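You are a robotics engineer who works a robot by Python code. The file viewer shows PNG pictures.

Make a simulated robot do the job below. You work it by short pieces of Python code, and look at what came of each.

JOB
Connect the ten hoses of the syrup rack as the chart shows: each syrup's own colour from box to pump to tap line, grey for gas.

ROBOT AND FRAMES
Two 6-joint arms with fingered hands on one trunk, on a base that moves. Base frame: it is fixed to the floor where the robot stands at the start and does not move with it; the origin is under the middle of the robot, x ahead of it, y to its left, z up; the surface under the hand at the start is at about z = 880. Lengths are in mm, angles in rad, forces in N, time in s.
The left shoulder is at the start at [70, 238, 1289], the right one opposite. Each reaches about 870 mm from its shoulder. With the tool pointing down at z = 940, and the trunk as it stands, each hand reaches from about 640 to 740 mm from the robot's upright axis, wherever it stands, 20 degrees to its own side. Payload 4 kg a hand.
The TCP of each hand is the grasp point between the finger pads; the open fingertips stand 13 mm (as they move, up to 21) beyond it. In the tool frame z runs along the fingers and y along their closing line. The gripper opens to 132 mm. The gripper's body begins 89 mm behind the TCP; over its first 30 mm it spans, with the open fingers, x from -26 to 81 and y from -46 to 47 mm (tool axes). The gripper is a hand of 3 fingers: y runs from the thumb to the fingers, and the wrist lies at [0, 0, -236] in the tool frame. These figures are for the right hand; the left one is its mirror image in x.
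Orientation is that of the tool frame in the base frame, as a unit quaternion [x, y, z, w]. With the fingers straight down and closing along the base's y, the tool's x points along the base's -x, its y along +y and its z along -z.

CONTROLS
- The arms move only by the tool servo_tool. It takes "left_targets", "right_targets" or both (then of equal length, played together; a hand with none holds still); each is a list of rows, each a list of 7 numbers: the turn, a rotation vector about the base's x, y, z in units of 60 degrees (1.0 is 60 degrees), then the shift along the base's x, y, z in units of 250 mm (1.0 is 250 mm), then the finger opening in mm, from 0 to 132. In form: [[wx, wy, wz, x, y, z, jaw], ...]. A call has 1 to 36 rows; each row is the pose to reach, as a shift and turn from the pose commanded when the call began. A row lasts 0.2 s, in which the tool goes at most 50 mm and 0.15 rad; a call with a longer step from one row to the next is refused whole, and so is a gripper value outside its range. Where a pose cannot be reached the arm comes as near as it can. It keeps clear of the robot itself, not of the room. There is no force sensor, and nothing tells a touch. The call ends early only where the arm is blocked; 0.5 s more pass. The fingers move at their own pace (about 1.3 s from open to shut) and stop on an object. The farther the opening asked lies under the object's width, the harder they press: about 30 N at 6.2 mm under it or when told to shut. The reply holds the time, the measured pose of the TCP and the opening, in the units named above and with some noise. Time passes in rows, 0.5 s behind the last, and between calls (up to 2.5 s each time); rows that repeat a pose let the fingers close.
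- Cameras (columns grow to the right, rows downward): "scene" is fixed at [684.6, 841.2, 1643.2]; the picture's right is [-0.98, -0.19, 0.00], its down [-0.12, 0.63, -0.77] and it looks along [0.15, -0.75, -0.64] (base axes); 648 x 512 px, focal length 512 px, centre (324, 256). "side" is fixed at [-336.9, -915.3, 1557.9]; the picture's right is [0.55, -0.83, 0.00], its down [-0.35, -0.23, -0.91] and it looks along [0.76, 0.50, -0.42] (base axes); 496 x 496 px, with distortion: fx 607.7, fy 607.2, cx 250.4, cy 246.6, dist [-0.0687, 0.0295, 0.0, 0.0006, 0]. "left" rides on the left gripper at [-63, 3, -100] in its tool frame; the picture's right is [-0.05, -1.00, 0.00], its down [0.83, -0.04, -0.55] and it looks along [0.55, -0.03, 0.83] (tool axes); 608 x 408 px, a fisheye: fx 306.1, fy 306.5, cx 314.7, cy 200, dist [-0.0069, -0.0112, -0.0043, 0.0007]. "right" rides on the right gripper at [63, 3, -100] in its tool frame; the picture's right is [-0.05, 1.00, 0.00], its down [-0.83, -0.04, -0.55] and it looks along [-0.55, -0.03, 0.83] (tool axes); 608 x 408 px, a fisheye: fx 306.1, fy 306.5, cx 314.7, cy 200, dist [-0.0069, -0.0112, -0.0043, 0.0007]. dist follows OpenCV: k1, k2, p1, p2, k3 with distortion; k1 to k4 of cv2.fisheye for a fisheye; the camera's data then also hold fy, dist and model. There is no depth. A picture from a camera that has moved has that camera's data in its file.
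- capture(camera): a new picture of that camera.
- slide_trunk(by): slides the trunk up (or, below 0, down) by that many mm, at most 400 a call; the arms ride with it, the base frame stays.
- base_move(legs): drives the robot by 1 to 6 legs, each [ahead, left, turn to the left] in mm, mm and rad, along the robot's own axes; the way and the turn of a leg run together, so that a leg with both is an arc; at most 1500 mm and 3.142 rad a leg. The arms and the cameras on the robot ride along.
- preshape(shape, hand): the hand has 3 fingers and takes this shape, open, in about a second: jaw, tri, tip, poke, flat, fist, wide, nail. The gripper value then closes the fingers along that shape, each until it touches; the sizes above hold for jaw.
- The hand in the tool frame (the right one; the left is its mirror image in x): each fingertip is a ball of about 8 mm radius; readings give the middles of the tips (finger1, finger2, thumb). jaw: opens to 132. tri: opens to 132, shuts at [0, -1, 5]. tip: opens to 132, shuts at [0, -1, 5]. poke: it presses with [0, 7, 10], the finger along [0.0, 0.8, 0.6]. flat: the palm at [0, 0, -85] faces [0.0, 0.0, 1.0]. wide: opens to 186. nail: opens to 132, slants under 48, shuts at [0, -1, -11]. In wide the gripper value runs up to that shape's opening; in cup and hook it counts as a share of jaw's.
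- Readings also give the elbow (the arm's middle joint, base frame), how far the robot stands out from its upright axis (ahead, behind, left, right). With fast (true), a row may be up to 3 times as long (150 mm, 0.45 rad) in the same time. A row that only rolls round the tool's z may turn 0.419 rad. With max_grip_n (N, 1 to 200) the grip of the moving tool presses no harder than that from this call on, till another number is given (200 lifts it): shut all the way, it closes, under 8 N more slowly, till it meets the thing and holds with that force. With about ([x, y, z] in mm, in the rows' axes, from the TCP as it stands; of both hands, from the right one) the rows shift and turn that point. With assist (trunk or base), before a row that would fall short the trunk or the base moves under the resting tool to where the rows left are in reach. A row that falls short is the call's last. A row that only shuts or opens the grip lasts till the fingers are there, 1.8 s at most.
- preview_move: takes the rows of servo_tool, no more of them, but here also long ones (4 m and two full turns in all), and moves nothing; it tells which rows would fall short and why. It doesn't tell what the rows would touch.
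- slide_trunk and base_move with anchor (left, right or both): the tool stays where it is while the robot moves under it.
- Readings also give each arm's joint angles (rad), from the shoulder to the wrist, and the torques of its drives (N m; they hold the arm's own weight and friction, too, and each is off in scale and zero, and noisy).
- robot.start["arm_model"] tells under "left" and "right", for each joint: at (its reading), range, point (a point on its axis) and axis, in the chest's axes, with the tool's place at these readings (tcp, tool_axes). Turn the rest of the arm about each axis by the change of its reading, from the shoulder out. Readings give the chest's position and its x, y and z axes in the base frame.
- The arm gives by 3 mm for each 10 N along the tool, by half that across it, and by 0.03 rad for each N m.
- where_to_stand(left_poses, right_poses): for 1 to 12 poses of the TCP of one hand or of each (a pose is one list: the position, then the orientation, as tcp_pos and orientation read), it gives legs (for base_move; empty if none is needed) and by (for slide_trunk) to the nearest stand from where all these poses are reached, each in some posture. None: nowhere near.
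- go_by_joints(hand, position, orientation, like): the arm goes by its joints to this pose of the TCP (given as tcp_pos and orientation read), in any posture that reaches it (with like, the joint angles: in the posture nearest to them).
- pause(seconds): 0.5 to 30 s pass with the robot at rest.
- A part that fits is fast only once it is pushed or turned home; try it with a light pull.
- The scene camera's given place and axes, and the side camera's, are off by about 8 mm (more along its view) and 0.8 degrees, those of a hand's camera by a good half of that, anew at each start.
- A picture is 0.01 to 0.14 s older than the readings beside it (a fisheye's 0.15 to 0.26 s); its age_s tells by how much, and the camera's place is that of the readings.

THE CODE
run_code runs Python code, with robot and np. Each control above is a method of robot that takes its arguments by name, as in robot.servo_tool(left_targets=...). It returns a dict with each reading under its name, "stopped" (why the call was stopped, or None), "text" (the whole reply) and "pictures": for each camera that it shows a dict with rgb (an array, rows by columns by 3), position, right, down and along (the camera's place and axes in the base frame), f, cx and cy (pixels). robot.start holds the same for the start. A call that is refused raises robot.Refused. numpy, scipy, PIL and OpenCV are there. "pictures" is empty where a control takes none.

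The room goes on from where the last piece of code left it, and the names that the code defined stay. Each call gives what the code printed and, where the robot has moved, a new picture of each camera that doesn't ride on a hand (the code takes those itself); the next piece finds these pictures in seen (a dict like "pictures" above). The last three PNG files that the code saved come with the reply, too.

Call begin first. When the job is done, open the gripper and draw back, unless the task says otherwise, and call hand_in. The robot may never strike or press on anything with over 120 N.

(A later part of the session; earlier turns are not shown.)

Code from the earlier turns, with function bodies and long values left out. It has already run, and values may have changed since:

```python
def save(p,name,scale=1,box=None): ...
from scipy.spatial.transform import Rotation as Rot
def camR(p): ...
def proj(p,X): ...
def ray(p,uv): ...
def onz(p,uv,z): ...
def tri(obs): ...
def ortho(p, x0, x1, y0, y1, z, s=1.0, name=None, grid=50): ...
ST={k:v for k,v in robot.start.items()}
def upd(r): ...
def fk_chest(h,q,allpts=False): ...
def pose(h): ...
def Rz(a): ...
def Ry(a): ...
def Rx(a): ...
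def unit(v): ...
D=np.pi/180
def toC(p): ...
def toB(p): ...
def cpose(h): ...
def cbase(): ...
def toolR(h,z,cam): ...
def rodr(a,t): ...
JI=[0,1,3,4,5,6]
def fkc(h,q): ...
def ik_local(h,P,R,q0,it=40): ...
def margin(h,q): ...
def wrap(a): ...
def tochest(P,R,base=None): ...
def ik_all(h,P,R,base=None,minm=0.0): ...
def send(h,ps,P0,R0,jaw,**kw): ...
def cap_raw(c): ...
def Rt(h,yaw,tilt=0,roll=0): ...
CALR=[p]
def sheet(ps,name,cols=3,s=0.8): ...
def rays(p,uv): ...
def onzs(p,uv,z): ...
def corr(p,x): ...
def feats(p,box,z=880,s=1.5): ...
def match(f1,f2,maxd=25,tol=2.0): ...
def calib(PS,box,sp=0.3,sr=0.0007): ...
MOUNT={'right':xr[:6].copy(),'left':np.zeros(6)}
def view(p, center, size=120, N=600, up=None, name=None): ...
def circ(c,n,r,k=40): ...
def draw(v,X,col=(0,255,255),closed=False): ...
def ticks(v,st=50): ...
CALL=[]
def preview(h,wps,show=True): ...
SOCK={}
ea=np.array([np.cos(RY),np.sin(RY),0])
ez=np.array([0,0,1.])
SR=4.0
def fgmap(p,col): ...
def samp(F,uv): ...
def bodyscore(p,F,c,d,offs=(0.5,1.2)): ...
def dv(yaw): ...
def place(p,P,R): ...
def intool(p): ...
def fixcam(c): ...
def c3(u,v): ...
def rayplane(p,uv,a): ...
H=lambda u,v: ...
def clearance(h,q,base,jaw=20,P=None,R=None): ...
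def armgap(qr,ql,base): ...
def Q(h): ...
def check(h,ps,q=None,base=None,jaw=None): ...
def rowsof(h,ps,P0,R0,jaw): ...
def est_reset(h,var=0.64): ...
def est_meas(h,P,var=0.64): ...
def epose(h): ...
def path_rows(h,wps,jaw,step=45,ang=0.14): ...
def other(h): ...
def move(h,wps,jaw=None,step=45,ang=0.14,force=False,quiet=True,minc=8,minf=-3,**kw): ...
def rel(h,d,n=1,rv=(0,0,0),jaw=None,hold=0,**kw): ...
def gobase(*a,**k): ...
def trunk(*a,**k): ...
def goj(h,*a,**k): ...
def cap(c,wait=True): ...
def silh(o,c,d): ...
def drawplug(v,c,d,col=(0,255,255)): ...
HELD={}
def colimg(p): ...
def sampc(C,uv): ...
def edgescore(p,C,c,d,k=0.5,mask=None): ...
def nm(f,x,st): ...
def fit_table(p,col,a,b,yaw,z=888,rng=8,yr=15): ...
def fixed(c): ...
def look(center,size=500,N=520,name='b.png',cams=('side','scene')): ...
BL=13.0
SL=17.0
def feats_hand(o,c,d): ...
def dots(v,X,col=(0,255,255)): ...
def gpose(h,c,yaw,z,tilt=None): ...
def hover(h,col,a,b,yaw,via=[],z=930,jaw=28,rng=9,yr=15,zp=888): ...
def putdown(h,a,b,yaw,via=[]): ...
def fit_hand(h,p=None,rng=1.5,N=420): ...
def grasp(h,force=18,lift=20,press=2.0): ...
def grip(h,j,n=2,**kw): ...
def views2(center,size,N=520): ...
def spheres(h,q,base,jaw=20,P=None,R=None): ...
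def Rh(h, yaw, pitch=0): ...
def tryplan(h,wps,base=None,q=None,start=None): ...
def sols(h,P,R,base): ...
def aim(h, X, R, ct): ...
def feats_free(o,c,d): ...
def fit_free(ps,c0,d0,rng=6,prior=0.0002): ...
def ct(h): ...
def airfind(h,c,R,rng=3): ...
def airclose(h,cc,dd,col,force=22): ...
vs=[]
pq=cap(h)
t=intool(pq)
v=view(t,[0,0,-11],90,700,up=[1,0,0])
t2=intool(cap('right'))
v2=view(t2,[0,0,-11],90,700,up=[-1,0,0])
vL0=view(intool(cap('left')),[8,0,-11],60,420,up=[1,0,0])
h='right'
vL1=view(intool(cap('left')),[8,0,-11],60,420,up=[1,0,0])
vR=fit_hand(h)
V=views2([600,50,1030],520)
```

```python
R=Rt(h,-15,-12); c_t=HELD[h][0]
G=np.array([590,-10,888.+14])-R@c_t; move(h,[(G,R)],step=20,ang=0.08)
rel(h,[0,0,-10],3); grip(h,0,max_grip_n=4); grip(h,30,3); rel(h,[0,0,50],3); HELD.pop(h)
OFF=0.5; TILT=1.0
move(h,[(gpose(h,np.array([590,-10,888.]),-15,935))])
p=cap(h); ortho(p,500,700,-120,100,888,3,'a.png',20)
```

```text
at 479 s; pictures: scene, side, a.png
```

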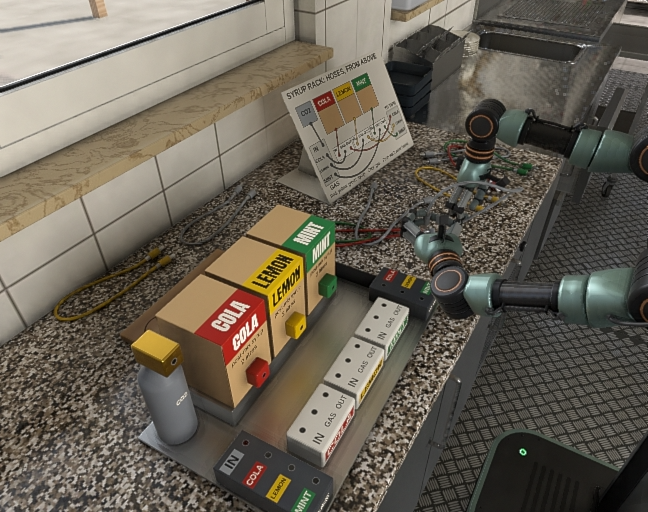

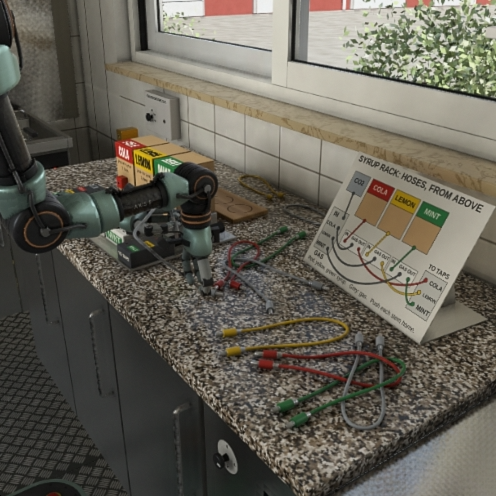

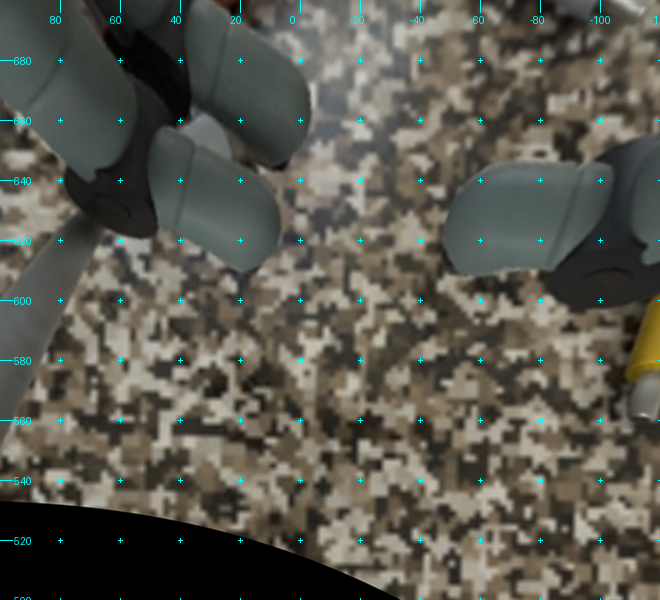

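```python
save(p,'a.png',1.6); save(cap('left'),'c.png',1.6); V=views2([600,50,960],400); sheet(V,'b.png',2,1)
```

```text
at 485 s; pictures: scene, side, a.png, c.png, b.png
```

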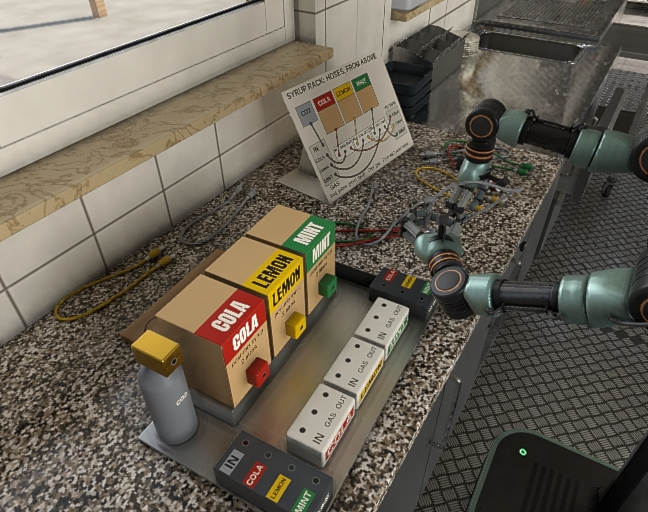

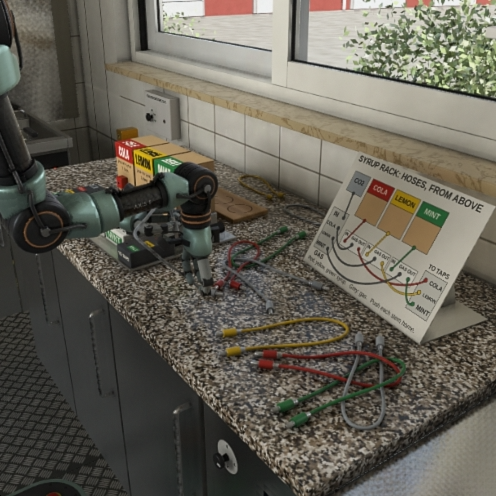

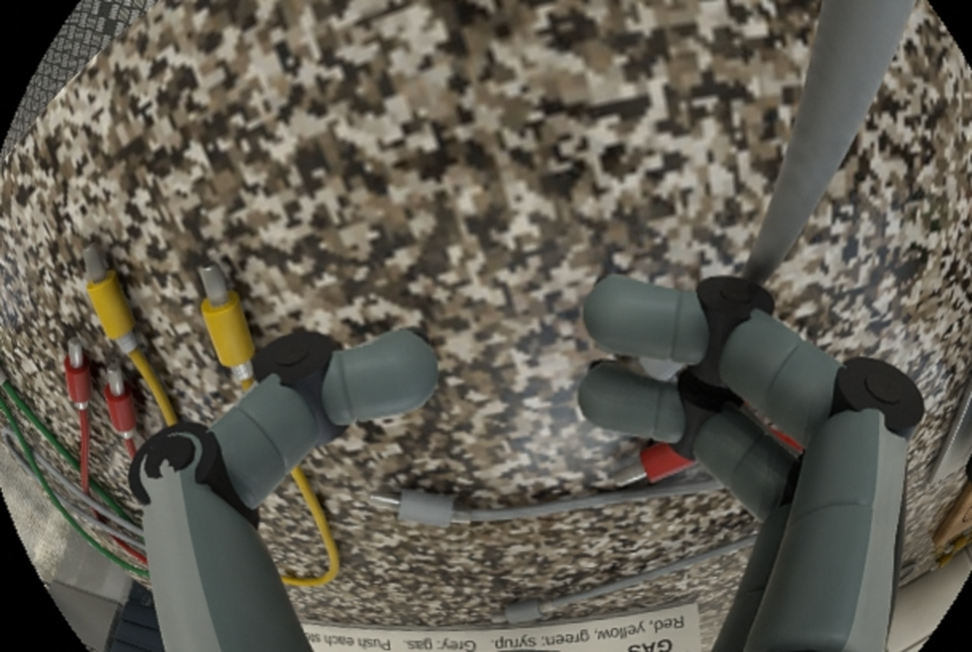

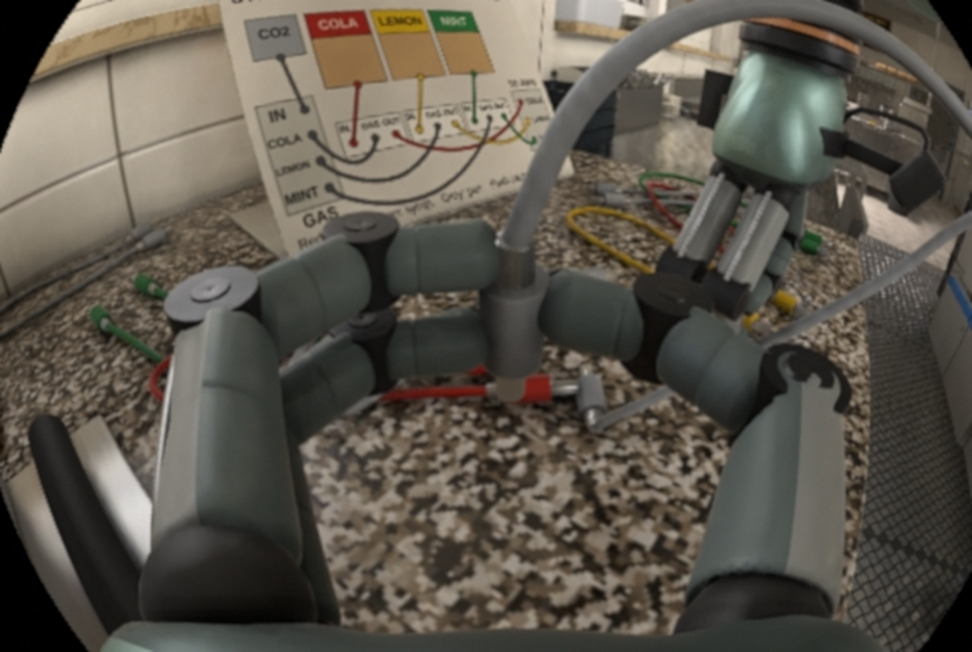

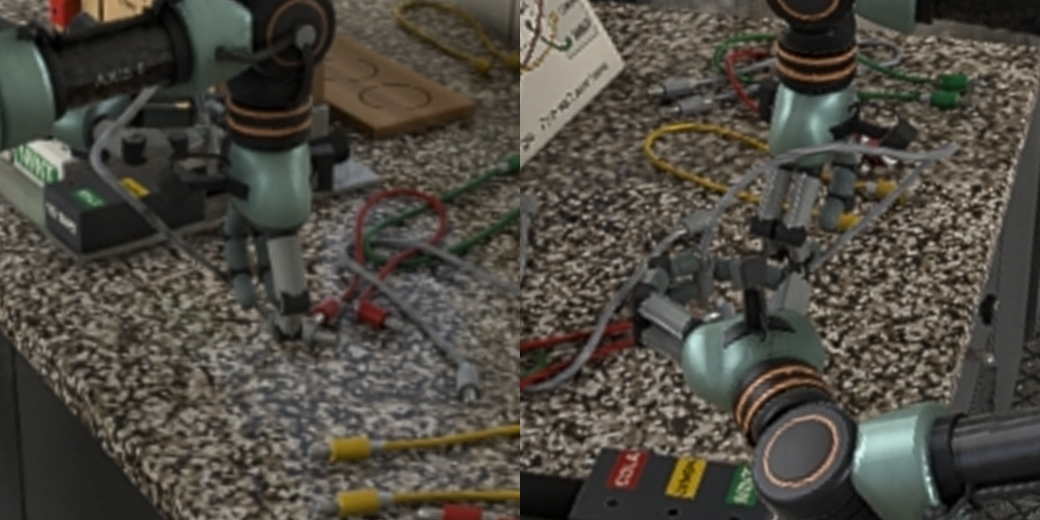

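```python
pL=cap('left'); print(onz(pL,np.array([590,385])/1.6,888),onz(pL,np.array([594,415])/1.6,888))
move(h,[([640,-20,975],Rt(h,-60,0))],step=20,ang=0.08)
p=cap(h); ortho(p,560,760,-80,140,888,3,'a.png',20); save(p,'b.png',1.4)
```

```text
[651.9  26.1 888. ] [638.7  47.5 888. ]
at 493 s; pictures: scene, side, a.png, b.png
```

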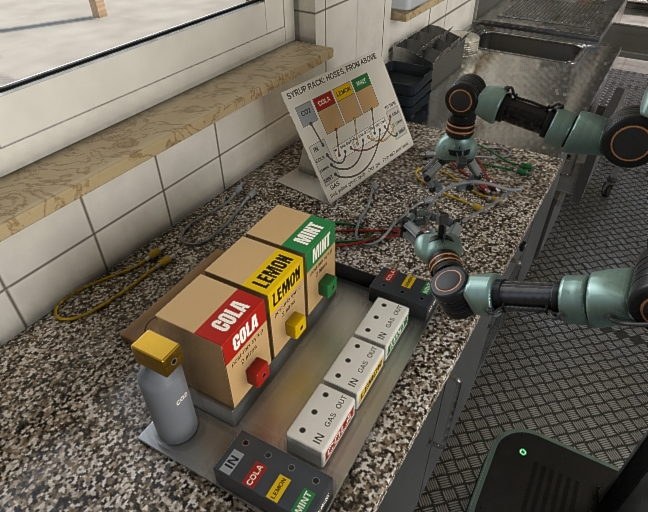

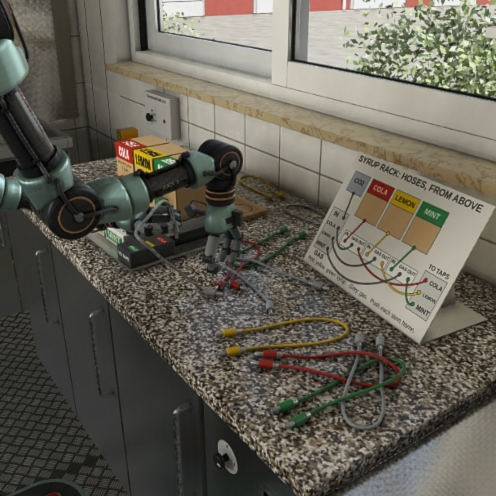

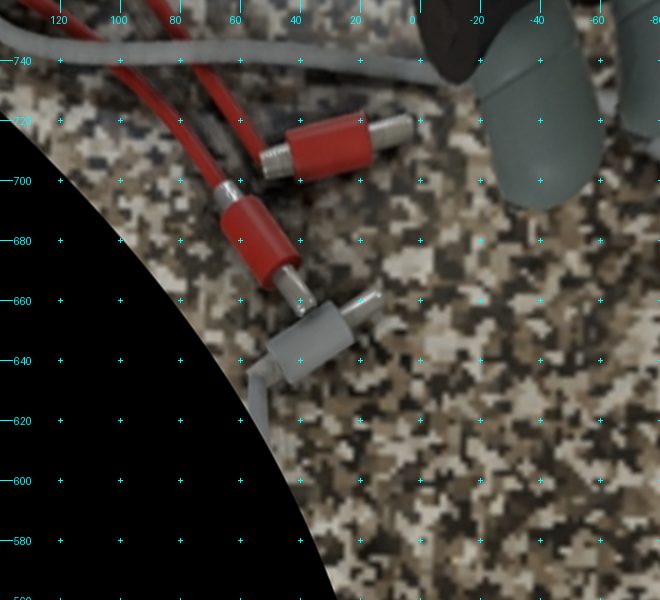

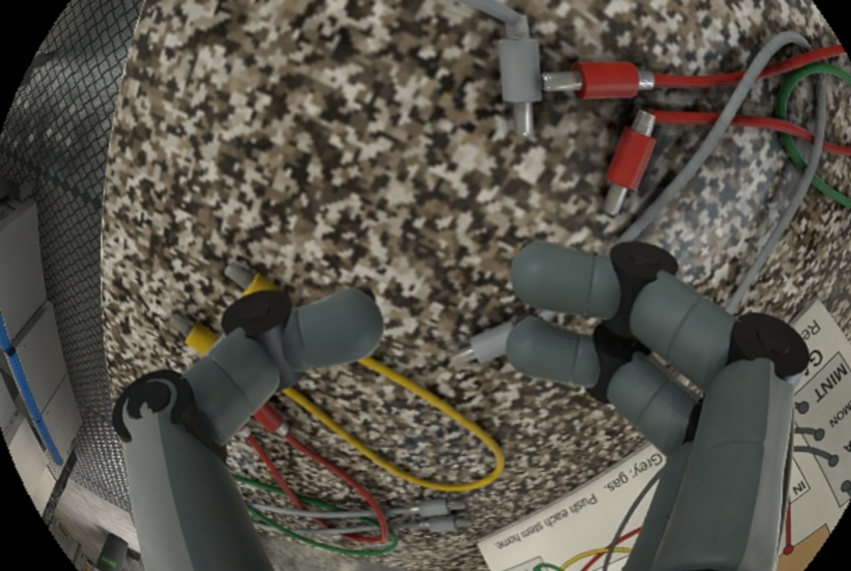

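```python
move('right',[([560,-120,1030],Rt('right',-30,10))],step=30)
h='left'
move(h,[([660,200,1250],Rh(h,-50,10)),([690,250,1480],Rh(h,-45,10))],step=20,ang=0.08,quiet=False)
upd(robot.pause(seconds=2))
vL1=view(intool(cap('left')),[8,0,-11],60,420,up=[1,0,0]); sheet([vL1],'a.png',1,1)
V=views2([650,200,1200],700); sheet(V,'b.png',2,1)
```

```text
left at [ 689.6  248.1 1480.3] err [-0.4 -1.9  0.3] 0.003 gap 7.0 q [0.54, 0.02, 0.0, 2.28, 0.79, -1.5, 1.36] [(62.6, 'taps', 'fore'), (59.9, 'taps', 'finger')]
at 507 s; pictures: scene, side, a.png, b.png
```

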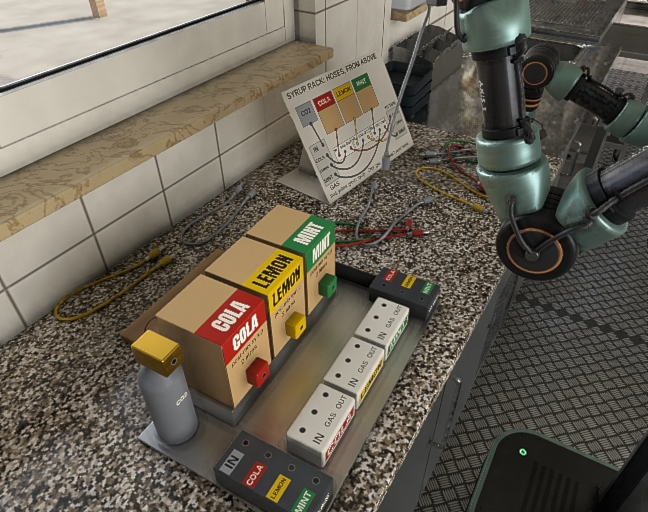

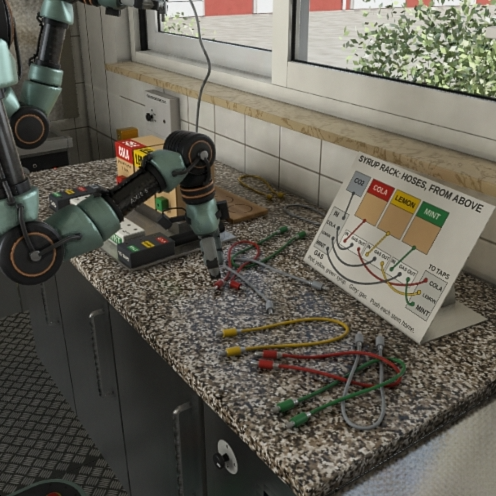

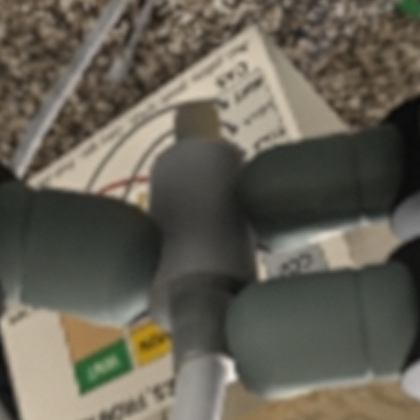

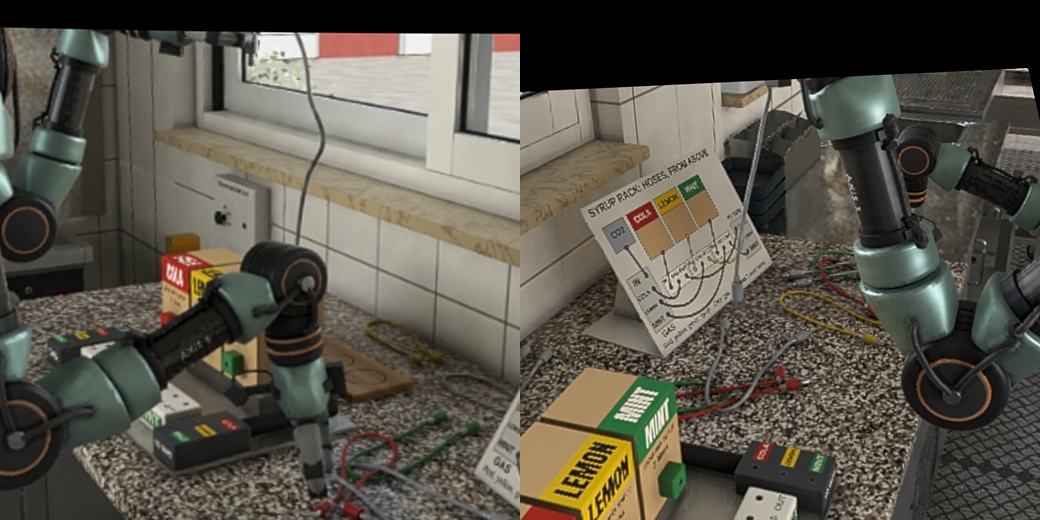

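```python
gobase(20,171,0); gobase(20,900,0); upd(robot.pause(seconds=3))
print(epose('left')[0],epose('right')[0])
p=cap('left'); save(p,'a.png',1.4)
```

```text
base [ 20.9 168.5] 0.005 1492
base [ 25.7 904.1] -0.01 1490
[ 584.2  974.9 1479.8] [ 450.1  607.9 1032.3]
at 520 s; pictures: scene, side, a.png
```

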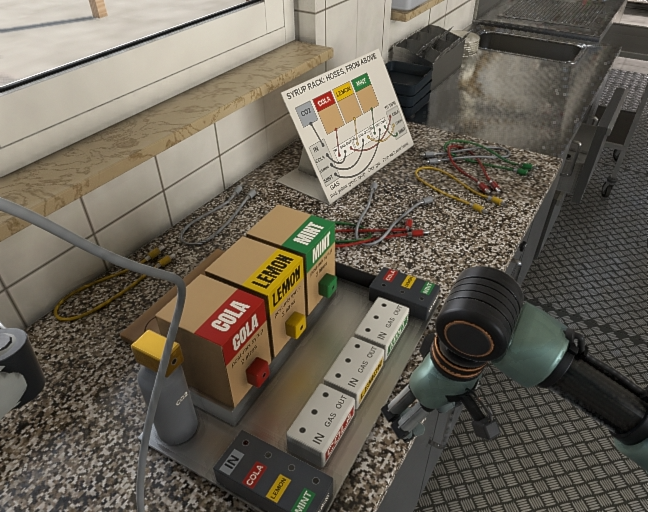

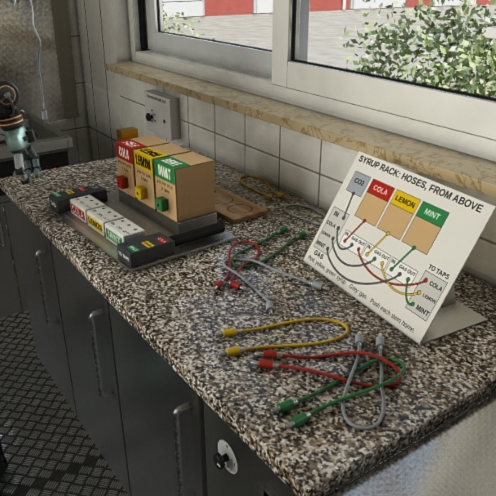

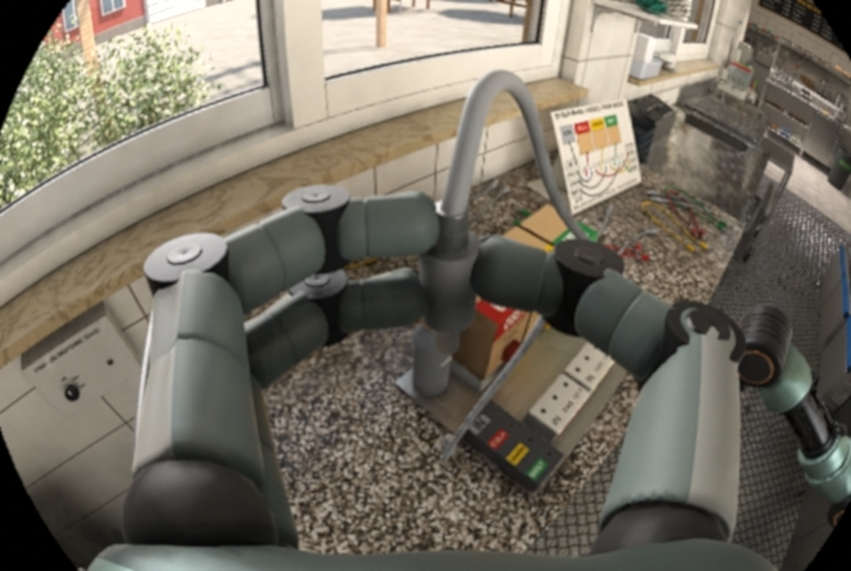

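```python
move(h,[([680,1000,1480],None)],step=15)
gobase(130,680,0,anchor='left'); upd(robot.pause(seconds=2))
move(h,[([680,1000,1310],Rh(h,-50,10)),([670,900,1170],Rh(h,-55,10)),([660,780,1040],Rh(h,-55,10))],step=20,quiet=False)
p=cap('left'); save(p,'a.png',1.4); V=views2([660,800,1000],500); sheet(V,'b.png',2,1)
```

```text
base [103.1 747.3] -0.004 1491
Traceback (most recent call last):
  File "code61", line 4, in <module>
    move(h,[([680,1000,1310],Rh(h,-50,10)),([670,900,1170],Rh(h,-55,10)),([660,780,1040],Rh(h,-55,10))],step=20,quiet=False)
    ~~~~^^^^^^^^^^^^^^^^^^^^^^^^^^^^^^^^^^^^^^^^^^^^^^^^^^^^^^^^^^^^^^^^^^^^^^^^^^^^^^^^^^^^^^^^^^^^^^^^^^^^^^^^^^^^^^^^^^^^
  File "code28", line 25, in move
    if cl[0][0]<minc or cl[1][0]<minf: raise Exception(f'clearance {cl}')
                                       ^^^^^^^^^^^^^^^^^^^^^^^^^^^^^^^^^^
Exception: clearance [(-10.2, 'oven', 'fore'), (79.0, 'co2', 'finger')]
at 532 s; pictures: scene, side
```

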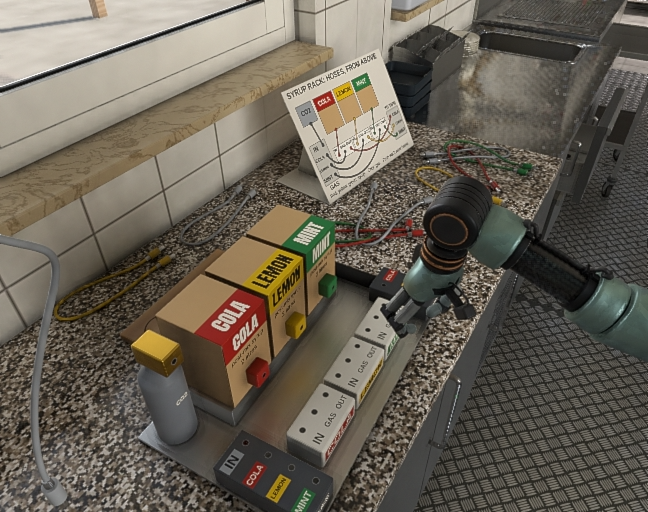

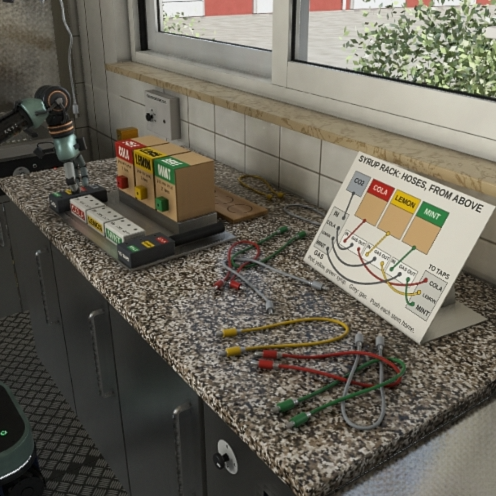

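```python
print(ST['text'][-200:] if False else '',epose('left')[0],np.round(Q('left'),2).tolist())
move(h,[([680,975,1440],Rh(h,-40,10)),([680,975,1310],Rh(h,-40,10)),([670,890,1170],Rh(h,-50,10)),([660,790,1040],Rh(h,-55,10))],step=20,quiet=False)
gobase(130,660,0,anchor='left')
p=cap('left'); save(p,'a.png',1.4); V=views2([660,800,1000],500); sheet(V,'b.png',2,1)
```

```text
[ 680.8 1004.3 1482.6] [0.39, 1.08, 0.0, 2.01, 1.76, -0.8, 1.17]
left at [ 657.7  790.2 1035.8] err [-2.3  0.2 -4.2] 0.009 gap 7.2 q [0.06, -0.0, 0.0, 1.31, 1.49, -0.94, -0.12] [(33.8, 'oven', 'fore'), (83.7, 'co2', 'finger')]
base [127.4 657.3] -0.005 1491
at 542 s; pictures: scene, side, a.png, b.png
```

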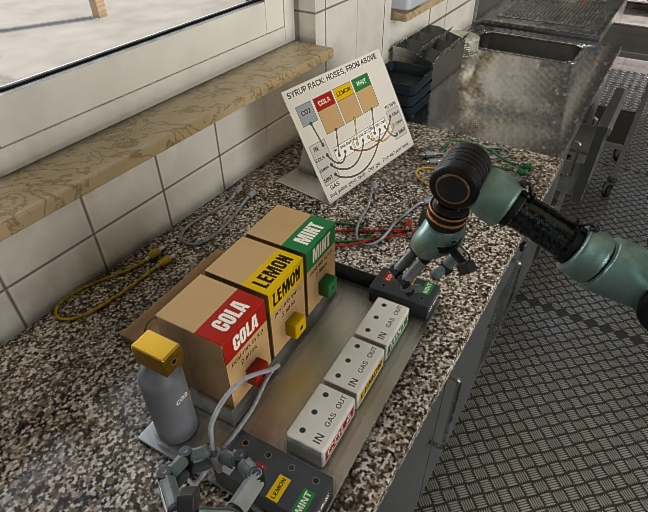

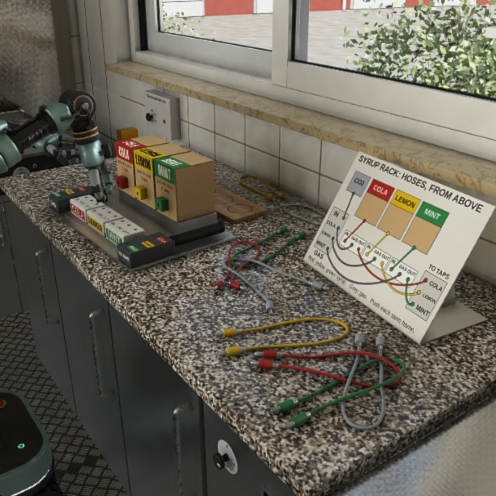

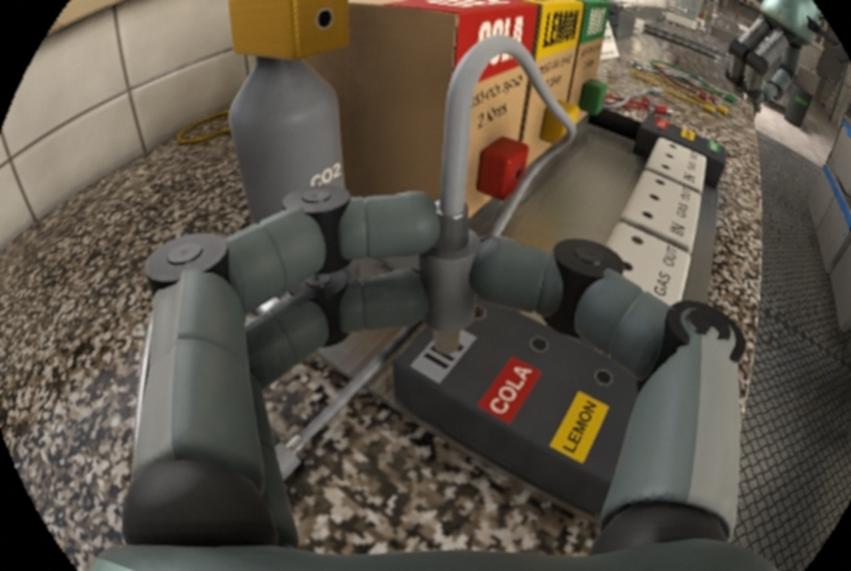

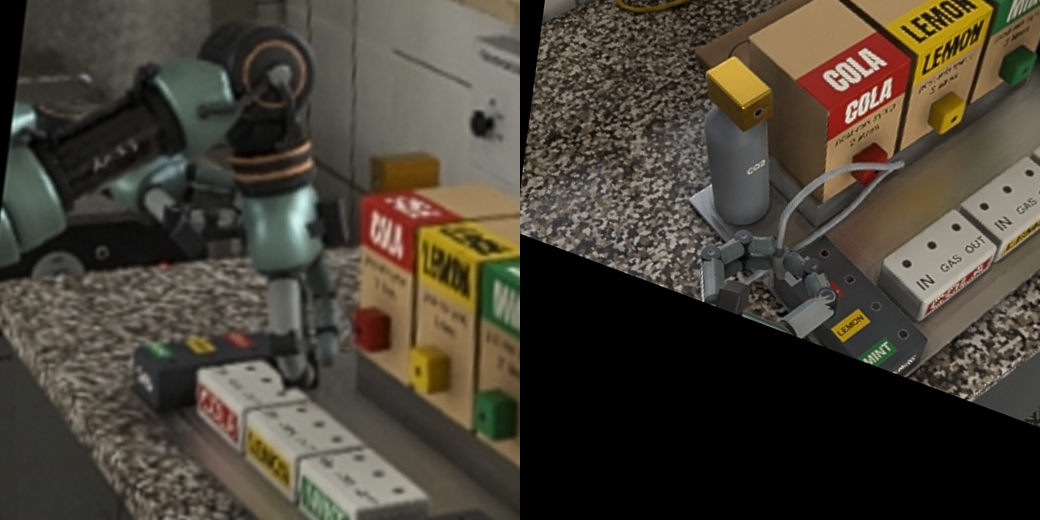

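```python
h='right'
move(h,[([520,380,1040],Rt(h,-110,0)),([520,400,1040],Rt(h,180,-10)),([540,520,1050],Rh(h,40,35)),([560,620,1000],Rh(h,55,-5))],jaw=44,quiet=False)
print(armgap(Q('right'),Q('left'),cbase()))
pR=cap('right'); pL=cap('left'); PLt,RLt=pL['tcp']
vs=[]
for q in(pR,pL):
    v=view(q,PLt+RLt@np.array([12,0,-11]),80,560,up=ez)
    for tp in ST['left_fingertips']: X=PLt+RLt@np.array(tp); dots(v,circ(X,X-q['position'],7.5,16),(0,255,0))
    vs.append(ticks(v))
sheet(vs,'a.png',2,1)
```

```text
right at [ 560.4  620.4 1000. ] err [ 0.4  0.4 -0. ] 0.006 gap 41.6 q [-0.18, -0.01, 0.0, 1.21, 1.98, -1.11, -0.68] [(46.0, 'counter', 'fore'), (39.9, 'pumps', 'finger')]
161.57240298469108
at 551 s; pictures: scene, side, a.png
```

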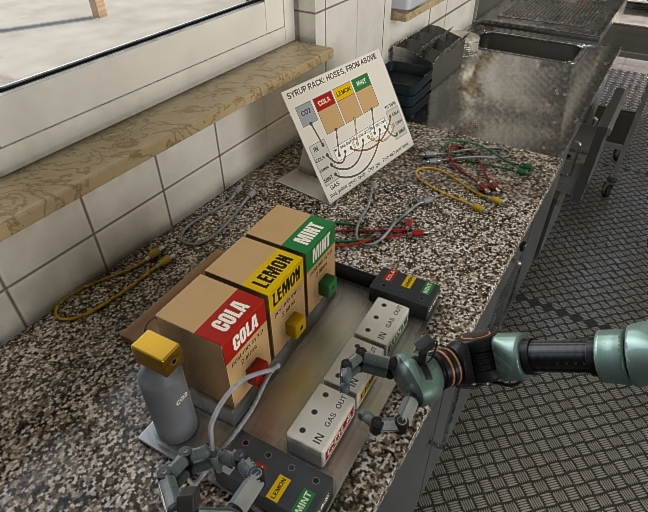

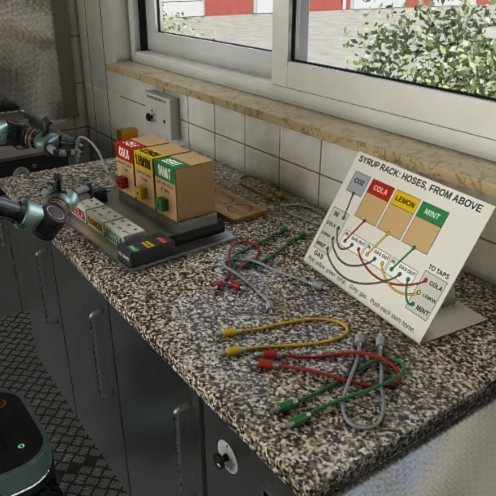

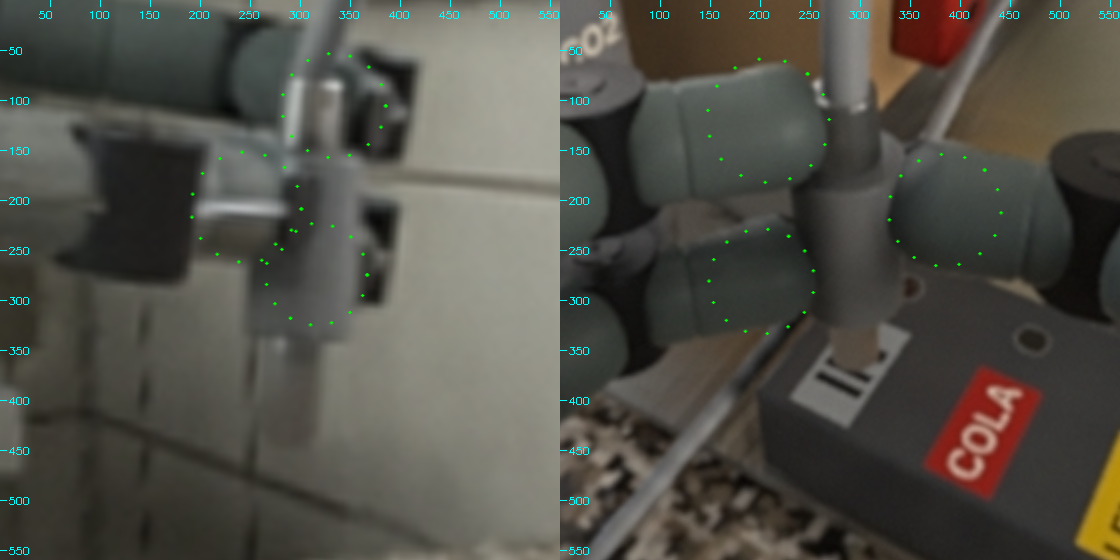

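```python
T,e=tri([(vs[0],np.array([295.,418])),(vs[1],np.array([295.,345]))]); print(T,e)
Fe,e=tri([(vs[0],np.array([316.,82])),(vs[1],np.array([285.,97]))]); print(Fe,e)
d=unit(T-Fe); print('len',np.linalg.norm(T-Fe),'d',d*100,'tool',RLt.T@(T-PLt),RLt.T@d*100)
c=T-(BL+SL-SR)*d
c2,d2,v2=fit_free([pR,pL],c,d,rng=0,prior=0.0001); sheet(v2,'a.png',2,1.4); print(RLt.T@(c-PLt),RLt.T@(c2-PLt),RLt.T@d2*100)
def jac(h):
    b=cbase(); Pc,Rc,pts,axs=fkc(h,Q(h)); Rb=Rz(b[2]); return (Rb@Pc),Rb@Rc,pts@Rb.T,axs@Rb.T
def torq(h): return np.array(ST[h+'_joint torques'])[JI]
def force(h,t0,pt=np.zeros(3)):
    # force that the hand puts on the world at tool point pt, from the change of the drive torques
    P,R,pts,axs=jac(h); J=np.cross(axs,P+R@pt-pts)/1000; w=1/np.array([0.6,0.6,0.35,0.1,0.1,0.06])
    return np.linalg.lstsq(J*w[:,None],(torq(h)-t0)*w,rcond=None)[0]
```

```text
[ 651.9  794.  1005.9] [array([-0.9,  0.6]), array([-0.5, -0.8])]
[ 654.6  793.3 1053. ] [array([-2.4,  3.1]), array([-1.3, -4.4])]
len 47.23993256222814 d [ -5.7   1.4 -99.8] tool [30.5 -2.6 -4.2] [99.1 -4.4 12.9]
free plug [ 653.2  793.5 1030.8] [-0.061, 0.039, -0.997] 0.27
[ 4.7 -1.5 -7.6] [ 5.7 -1.7 -7.5] [99.4 -3.2 10.7]
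at 551 s; pictures: a.png
```

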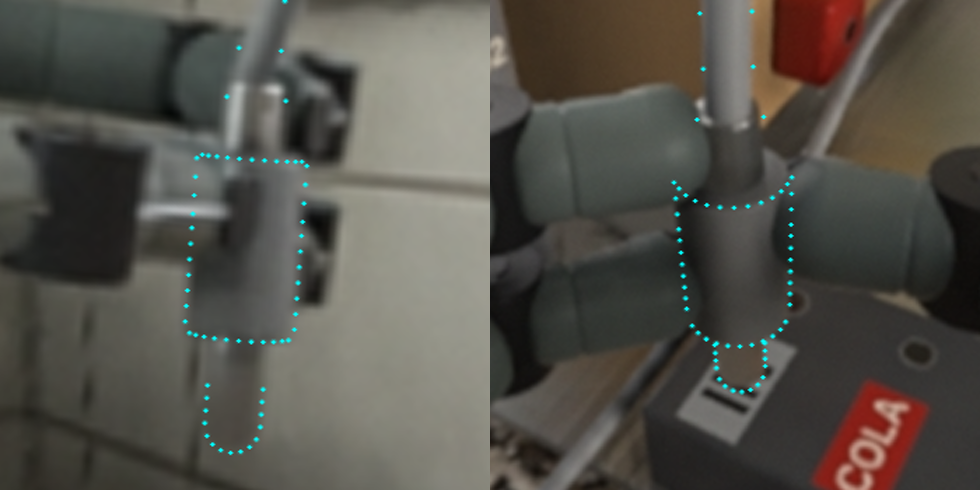

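```python
HELD['left']=(np.array([5.3,-1.6,-7.5]),unit([0.993,-0.037,0.115]),'e')
def NRM(s): return -ea if s in('bM','bL','bC','CO2') else ez     # outward normal
def rot_to(a,b):
    v=np.cross(a,b); s=np.linalg.norm(v); return np.eye(3) if s<1e-9 else Rot.from_rotvec(v/s*np.arctan2(s,a@b)).as_matrix()
def tip_t(h): c,d,_=HELD[h]; return c+(BL+SL)*d
def hoverpose(h,s,R0,gap):
    R=rot_to(R0@HELD[h][1],-NRM(s))@R0; return SOCK[s]+gap*NRM(s)-R@tip_t(h),R
def holefit(ps,X0,n,rng=3.0,free_n=True):
    Cs=[colimg(p) for p in ps]; e1=unit(np.cross(n,[0.1,1,0])); e2=np.cross(n,e1); t=np.linspace(0,2*np.pi,24,endpoint=False); U=np.outer(np.cos(t),e1)+np.outer(np.sin(t),e2)
    def f(x):
        X=X0+x[0]*e1+x[1]*e2+(x[2]*n if free_n else 0); s=0
        for p,C in zip(ps,Cs):
            a=samp(C[0],proj(p,X+5.1*U)); b=samp(C[0],proj(p,X+3.7*U)); e=a-b; s+=(e/(np.abs(e)+15)).mean()
        return -s/len(ps)+0.002*x[2]**2
    g=np.arange(-rng,rng+.1,1.0); G=[(i,j,k) for i in g for j in g for k in((-2,0,2) if free_n else (0,))]
    x,s=nm(f,min(G,key=f),[.5,.5,.5]); return X0+x[0]*e1+x[1]*e2+(x[2]*n if free_n else 0),s
INS={}
def measure(h,s,obs=True,rng=1.5,hole=True,size=70):
    ps=[cap(h)]+([cap(other(h))] if obs else []); P,R=ps[0]['tcp']; c,d,col=HELD[h]; n=NRM(s)
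    if obs:
        c,d,_=fit_free(ps,P+R@c,R@d,rng=rng,prior=0.0002)
    else: c,d=P+R@c,R@d
    Hh=SOCK[s]
    if hole: Hh,sc=holefit(ps,SOCK[s],n,free_n=obs)
    else: Hh=INS['H']; sc=0
    T=c+(BL+SL)*d; vs=[]
    for p in ps:
        v=view(p,(T+c)/2-3*n,size,480,up=ez); dots(v,feats_free(np.asarray(p['position'],float),c,d)[0]); dots(v,circ(Hh,n,4.6,13),(255,255,0)); vs.append(ticks(v))
    INS.update(h=h,s=s,c=c,d=d,H=Hh,P=P,R=R,vs=vs,ps=ps); sheet(vs,'a.png',2,1)
    print('hole-survey',Hh-SOCK[s],round(sc,2),'tip-hole',T-Hh,'axis err deg',(d+n)/D,'c_t',R.T@(c-P),'d_t',R.T@d*100)
h='left'; s='gI'
P,R=hoverpose(h,s,Rh(h,-55,6),12)
move(h,[(P+[0,0,40],R),(P,R)],step=20,quiet=False)
move('right',[([600,610,985],Rh('right',55,0))],quiet=False); print(armgap(Q('right'),Q('left'),cbase()))
measure(h,s)
```

```text
left at [684.5 710.3 976.1] err [-1.2 -0.7  1.1] 0.005 gap 7.1 q [0.18, 0.02, 0.0, 0.9, 1.79, -0.98, -0.56] [(47.1, 'gas', 'hand'), (25.3, 'gas', 'finger')]
right at [599.  610.9 982.1] err [-1.   0.9 -2.9] 0.002 gap 41.6 q [-0.07, 0.01, 0.0, 1.11, 1.92, -1.06, -0.62] [(43.0, 'counter', 'fore'), (27.8, 'pumps', 'finger')]
92.14619652975426
free plug [680.6 715.4 968.9] [-0.014, 0.025, -1.0] 0.28
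hole-survey [-0.1 -2.5 -1. ] 0.3 tip-hole [ 0.3  1.9 11.3] axis err deg [-0.8  1.4  0. ] c_t [ 7.  -1.8 -5.6] d_t [99.5 -3.3  9.1]
at 556 s; pictures: scene, side, a.png
```

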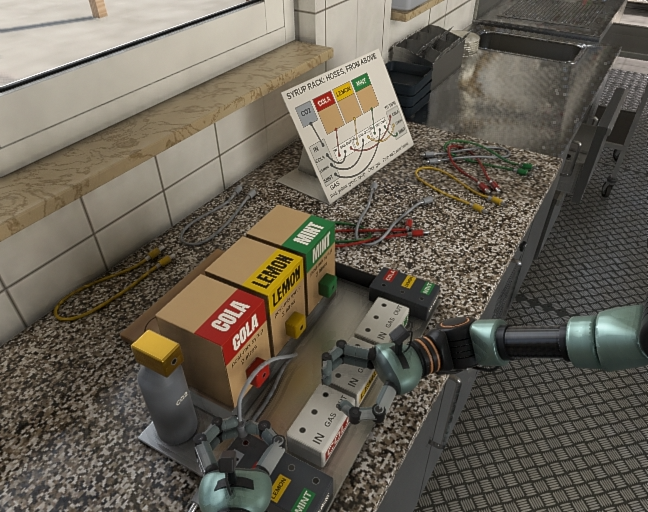

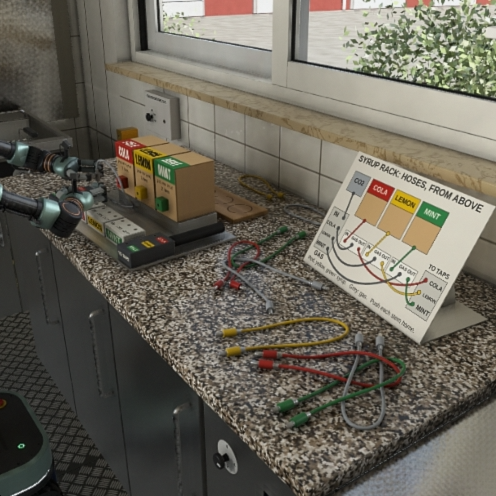

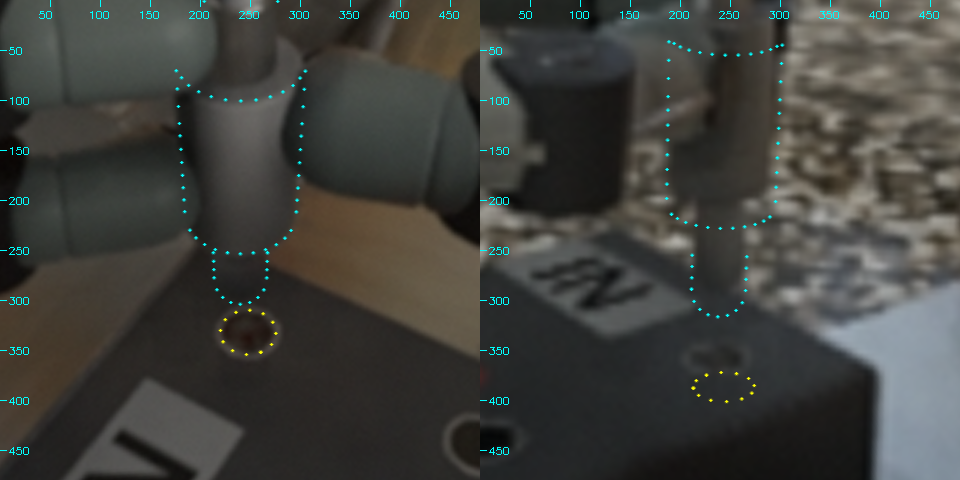

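```python
def shifted(p,dX):
    q=dict(p); q['position']=np.asarray(p['position'],float)+dX
    if 'tcp' in p: q['tcp']=(p['tcp'][0]+dX,p['tcp'][1])
    return q
def pin(p,X0,n,rng=6.0,guess=None):
    # shift the camera across its ray so that the hole it sees lies at X0
    C=colimg(p); e1=unit(np.cross(n,[0.1,1,0])); e2=np.cross(n,e1); t=np.linspace(0,2*np.pi,28,endpoint=False); U=np.outer(np.cos(t),e1)+np.outer(np.sin(t),e2)
    v=unit(X0-p['position']); a1=unit(np.cross(v,ez)); a2=np.cross(a1,v)
    def f(x):
        X=X0+x[0]*a1+x[1]*a2; a=samp(C[0],proj(p,X+5.1*U)); b=samp(C[0],proj(p,X+3.6*U)); e=a-b
        return -(e/(np.abs(e)+8)).mean()-0.004*np.clip(e.mean(),0,40)+0.0015*((x[0]-g0[0])**2+(x[1]-g0[1])**2)
    g0=np.zeros(2) if guess is None else np.array([(guess-X0)@a1,(guess-X0)@a2])
    g=np.arange(-rng,rng+.1,0.6); x,s=nm(f,min([(g0[0]+i,g0[1]+j) for i in g for j in g],key=f),[.4,.4])
    return -(x[0]*a1+x[1]*a2),s
def measure(h,s,obs=True,rng=1.5,hole=True,size=64,ps=None):
    if ps is None: ps=[cap(h)]+([cap(other(h))] if obs else [])
    n=NRM(s); raw=ps
    if hole:
        sh=[pin(p,SOCK[s],n) for p in ps]; INS['sh']=[x[0] for x in sh]; print('pins',[(x[0].round(1).tolist(),round(x[1],2)) for x in sh])
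    ps=[shifted(p,x) for p,x in zip(ps,INS['sh'])]
    P,R=ps[0]['tcp']; c,d,col=HELD[h]; c,d=P+R@c,R@d
    if len(ps)>1 and rng is not None: c,d,_=fit_free(ps,c,d,rng=rng,prior=0.0002)
    T=c+(BL+SL)*d; vs=[]
    for p in ps:
        v=view(p,(T+c)/2-3*n,size,480,up=ez); dots(v,feats_free(np.asarray(p['position'],float),c,d)[0]); dots(v,circ(SOCK[s],n,4.6,13),(255,255,0)); vs.append(ticks(v))
    INS.update(h=h,s=s,c=c,d=d,P=P,R=R,vs=vs,ps=ps,raw=raw,T=T); sheet(vs,'a.png',2,1)
    print('tip-hole',T-SOCK[s],'axis err deg',(d+n)/D,'c_t',R.T@(c-P),'d_t',R.T@d*100)
measure(h,s,ps=INS['ps'])
```

```text
pins [([0.7, 1.5, -0.6], np.float64(0.77)), ([-1.0, -0.7, -2.2], np.float64(0.36))]
free plug [681.  717.4 968.9] [-0.0, 0.005, -1.0] 0.29
tip-hole [ 1.   0.8 10.4] axis err deg [-0.   0.3  0. ] c_t [ 6.5 -1.7 -6.2] d_t [99.3 -3.4 11.5]
at 556 s; pictures: a.png
```

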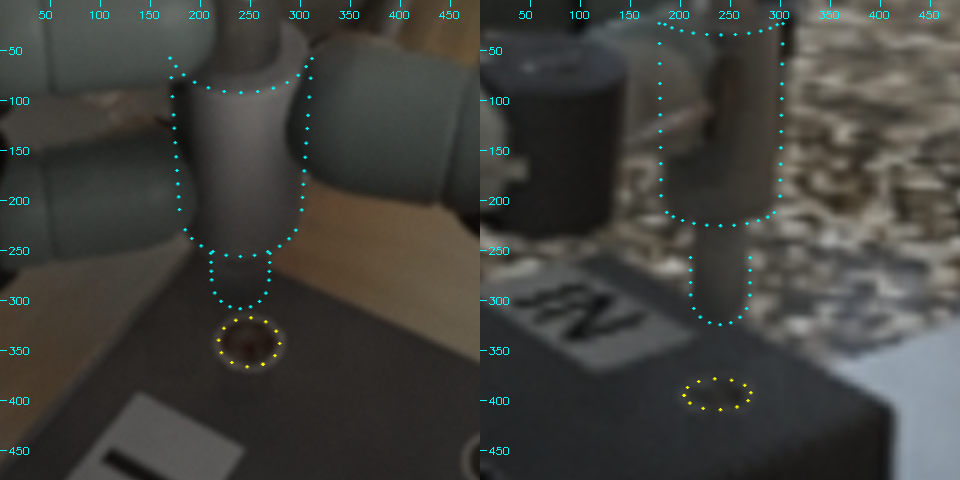

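```python
def centre(gap=2.0,rot=True):
    h,s=INS['h'],INS['s']; n=NRM(s); P,R,c,d=INS['P'],INS['R'],INS['c'],INS['d']; HELD[h]=(R.T@(c-P),R.T@d,HELD[h][2])
    dR=rot_to(d,-n) if rot else np.eye(3); Pn=SOCK[s]+gap*n-dR@R@tip_t(h)
    rel(h,Pn-P,2,rv=Rot.from_matrix(dR).as_rotvec()); upd(robot.pause(seconds=0.5)); INS['depth']=-gap
    INS['t0']=torq(h); INS['m0']=cpose(h)[0]; INS['d0']=-gap
def push(to,step=2.0,fmax=10.0):
    h,s=INS['h'],INS['s']; n=NRM(s); out=[]
    while INS['depth']<to-1e-6:
        st=min(step,to-INS['depth']); r=rel(h,-n*st); INS['depth']+=st
        F=force(h,INS['t0'],tip_t(h)); md=INS['d0']-(cpose(h)[0]-INS['m0'])@n
        out.append('%.1f/%.1f F%.1f lat%s'%(INS['depth'],md,-F@n,np.round(F-n*(F@n),0).astype(int).tolist()))
        if -F@n>fmax or r['stopped']: break
    print(' | '.join(out)); return -F@n
def peek(obs=True,size=64,name='a.png'):
    h,s=INS['h'],INS['s']; n=NRM(s); ps=[cap(h)]+([cap(other(h))] if obs else []); vs=[]
    for p,x in zip(ps,INS['sh']):
        p=shifted(p,x); v=view(p,SOCK[s]+12*n,size,480,up=ez); dots(v,circ(SOCK[s],n,8,17),(255,255,0)); vs.append(v)
    sheet(vs,name,2,1)
centre(3.0); push(9,1.5,8); peek()
```

```text
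-1.5/-1.3 F-0.3 lat[1, -1, 0] | 0.0/-1.1 F-1.1 lat[0, 1, 0] | 1.5/2.1 F-0.3 lat[0, -1, 0] | 3.0/1.8 F0.6 lat[1, -1, 0] | 4.5/3.5 F0.8 lat[0, -1, 0] | 6.0/5.8 F3.0 lat[0, -2, 0] | 7.5/6.3 F4.1 lat[0, -1, 0] | 9.0/8.8 F3.1 lat[0, -2, 0]
at 563 s; pictures: scene, side, a.png
```

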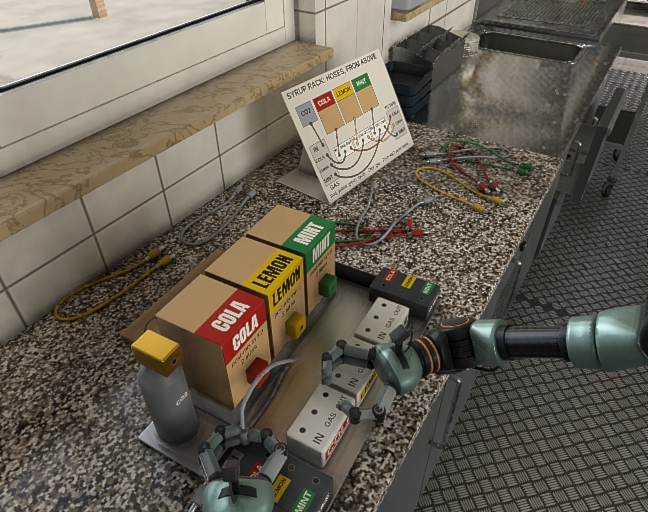

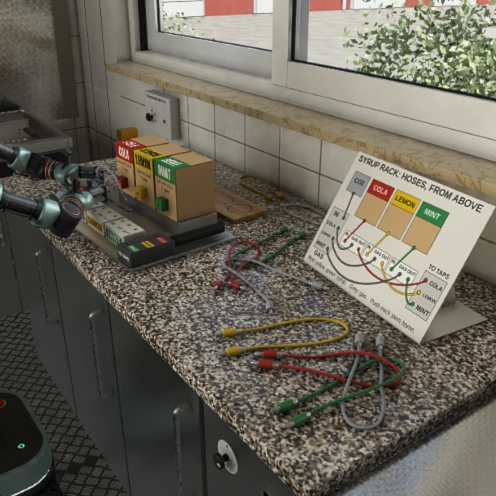

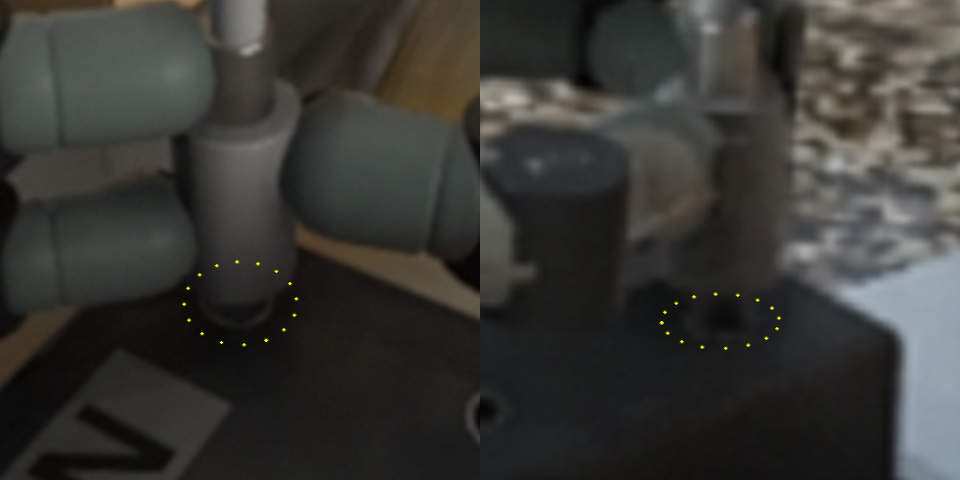

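```python
push(24,1.5,22); peek()
```

```text
10.5/9.5 F3.1 lat[0, -2, 0] | 12.0/9.8 F3.6 lat[-1, 0, 0] | 13.5/9.4 F5.6 lat[1, -2, 0] | 15.0/11.2 F8.2 lat[1, -1, 0] | 16.5/12.9 F10.3 lat[2, -1, 0] | 18.0/12.6 F13.0 lat[2, -2, 0] | 19.5/14.2 F9.6 lat[1, -1, 0] | 21.0/14.7 F9.6 lat[1, 0, 0] | 22.5/17.1 F13.1 lat[2, -1, 0] | 24.0/17.2 F15.6 lat[1, -1, 0]
at 569 s; pictures: scene, side, a.png
```

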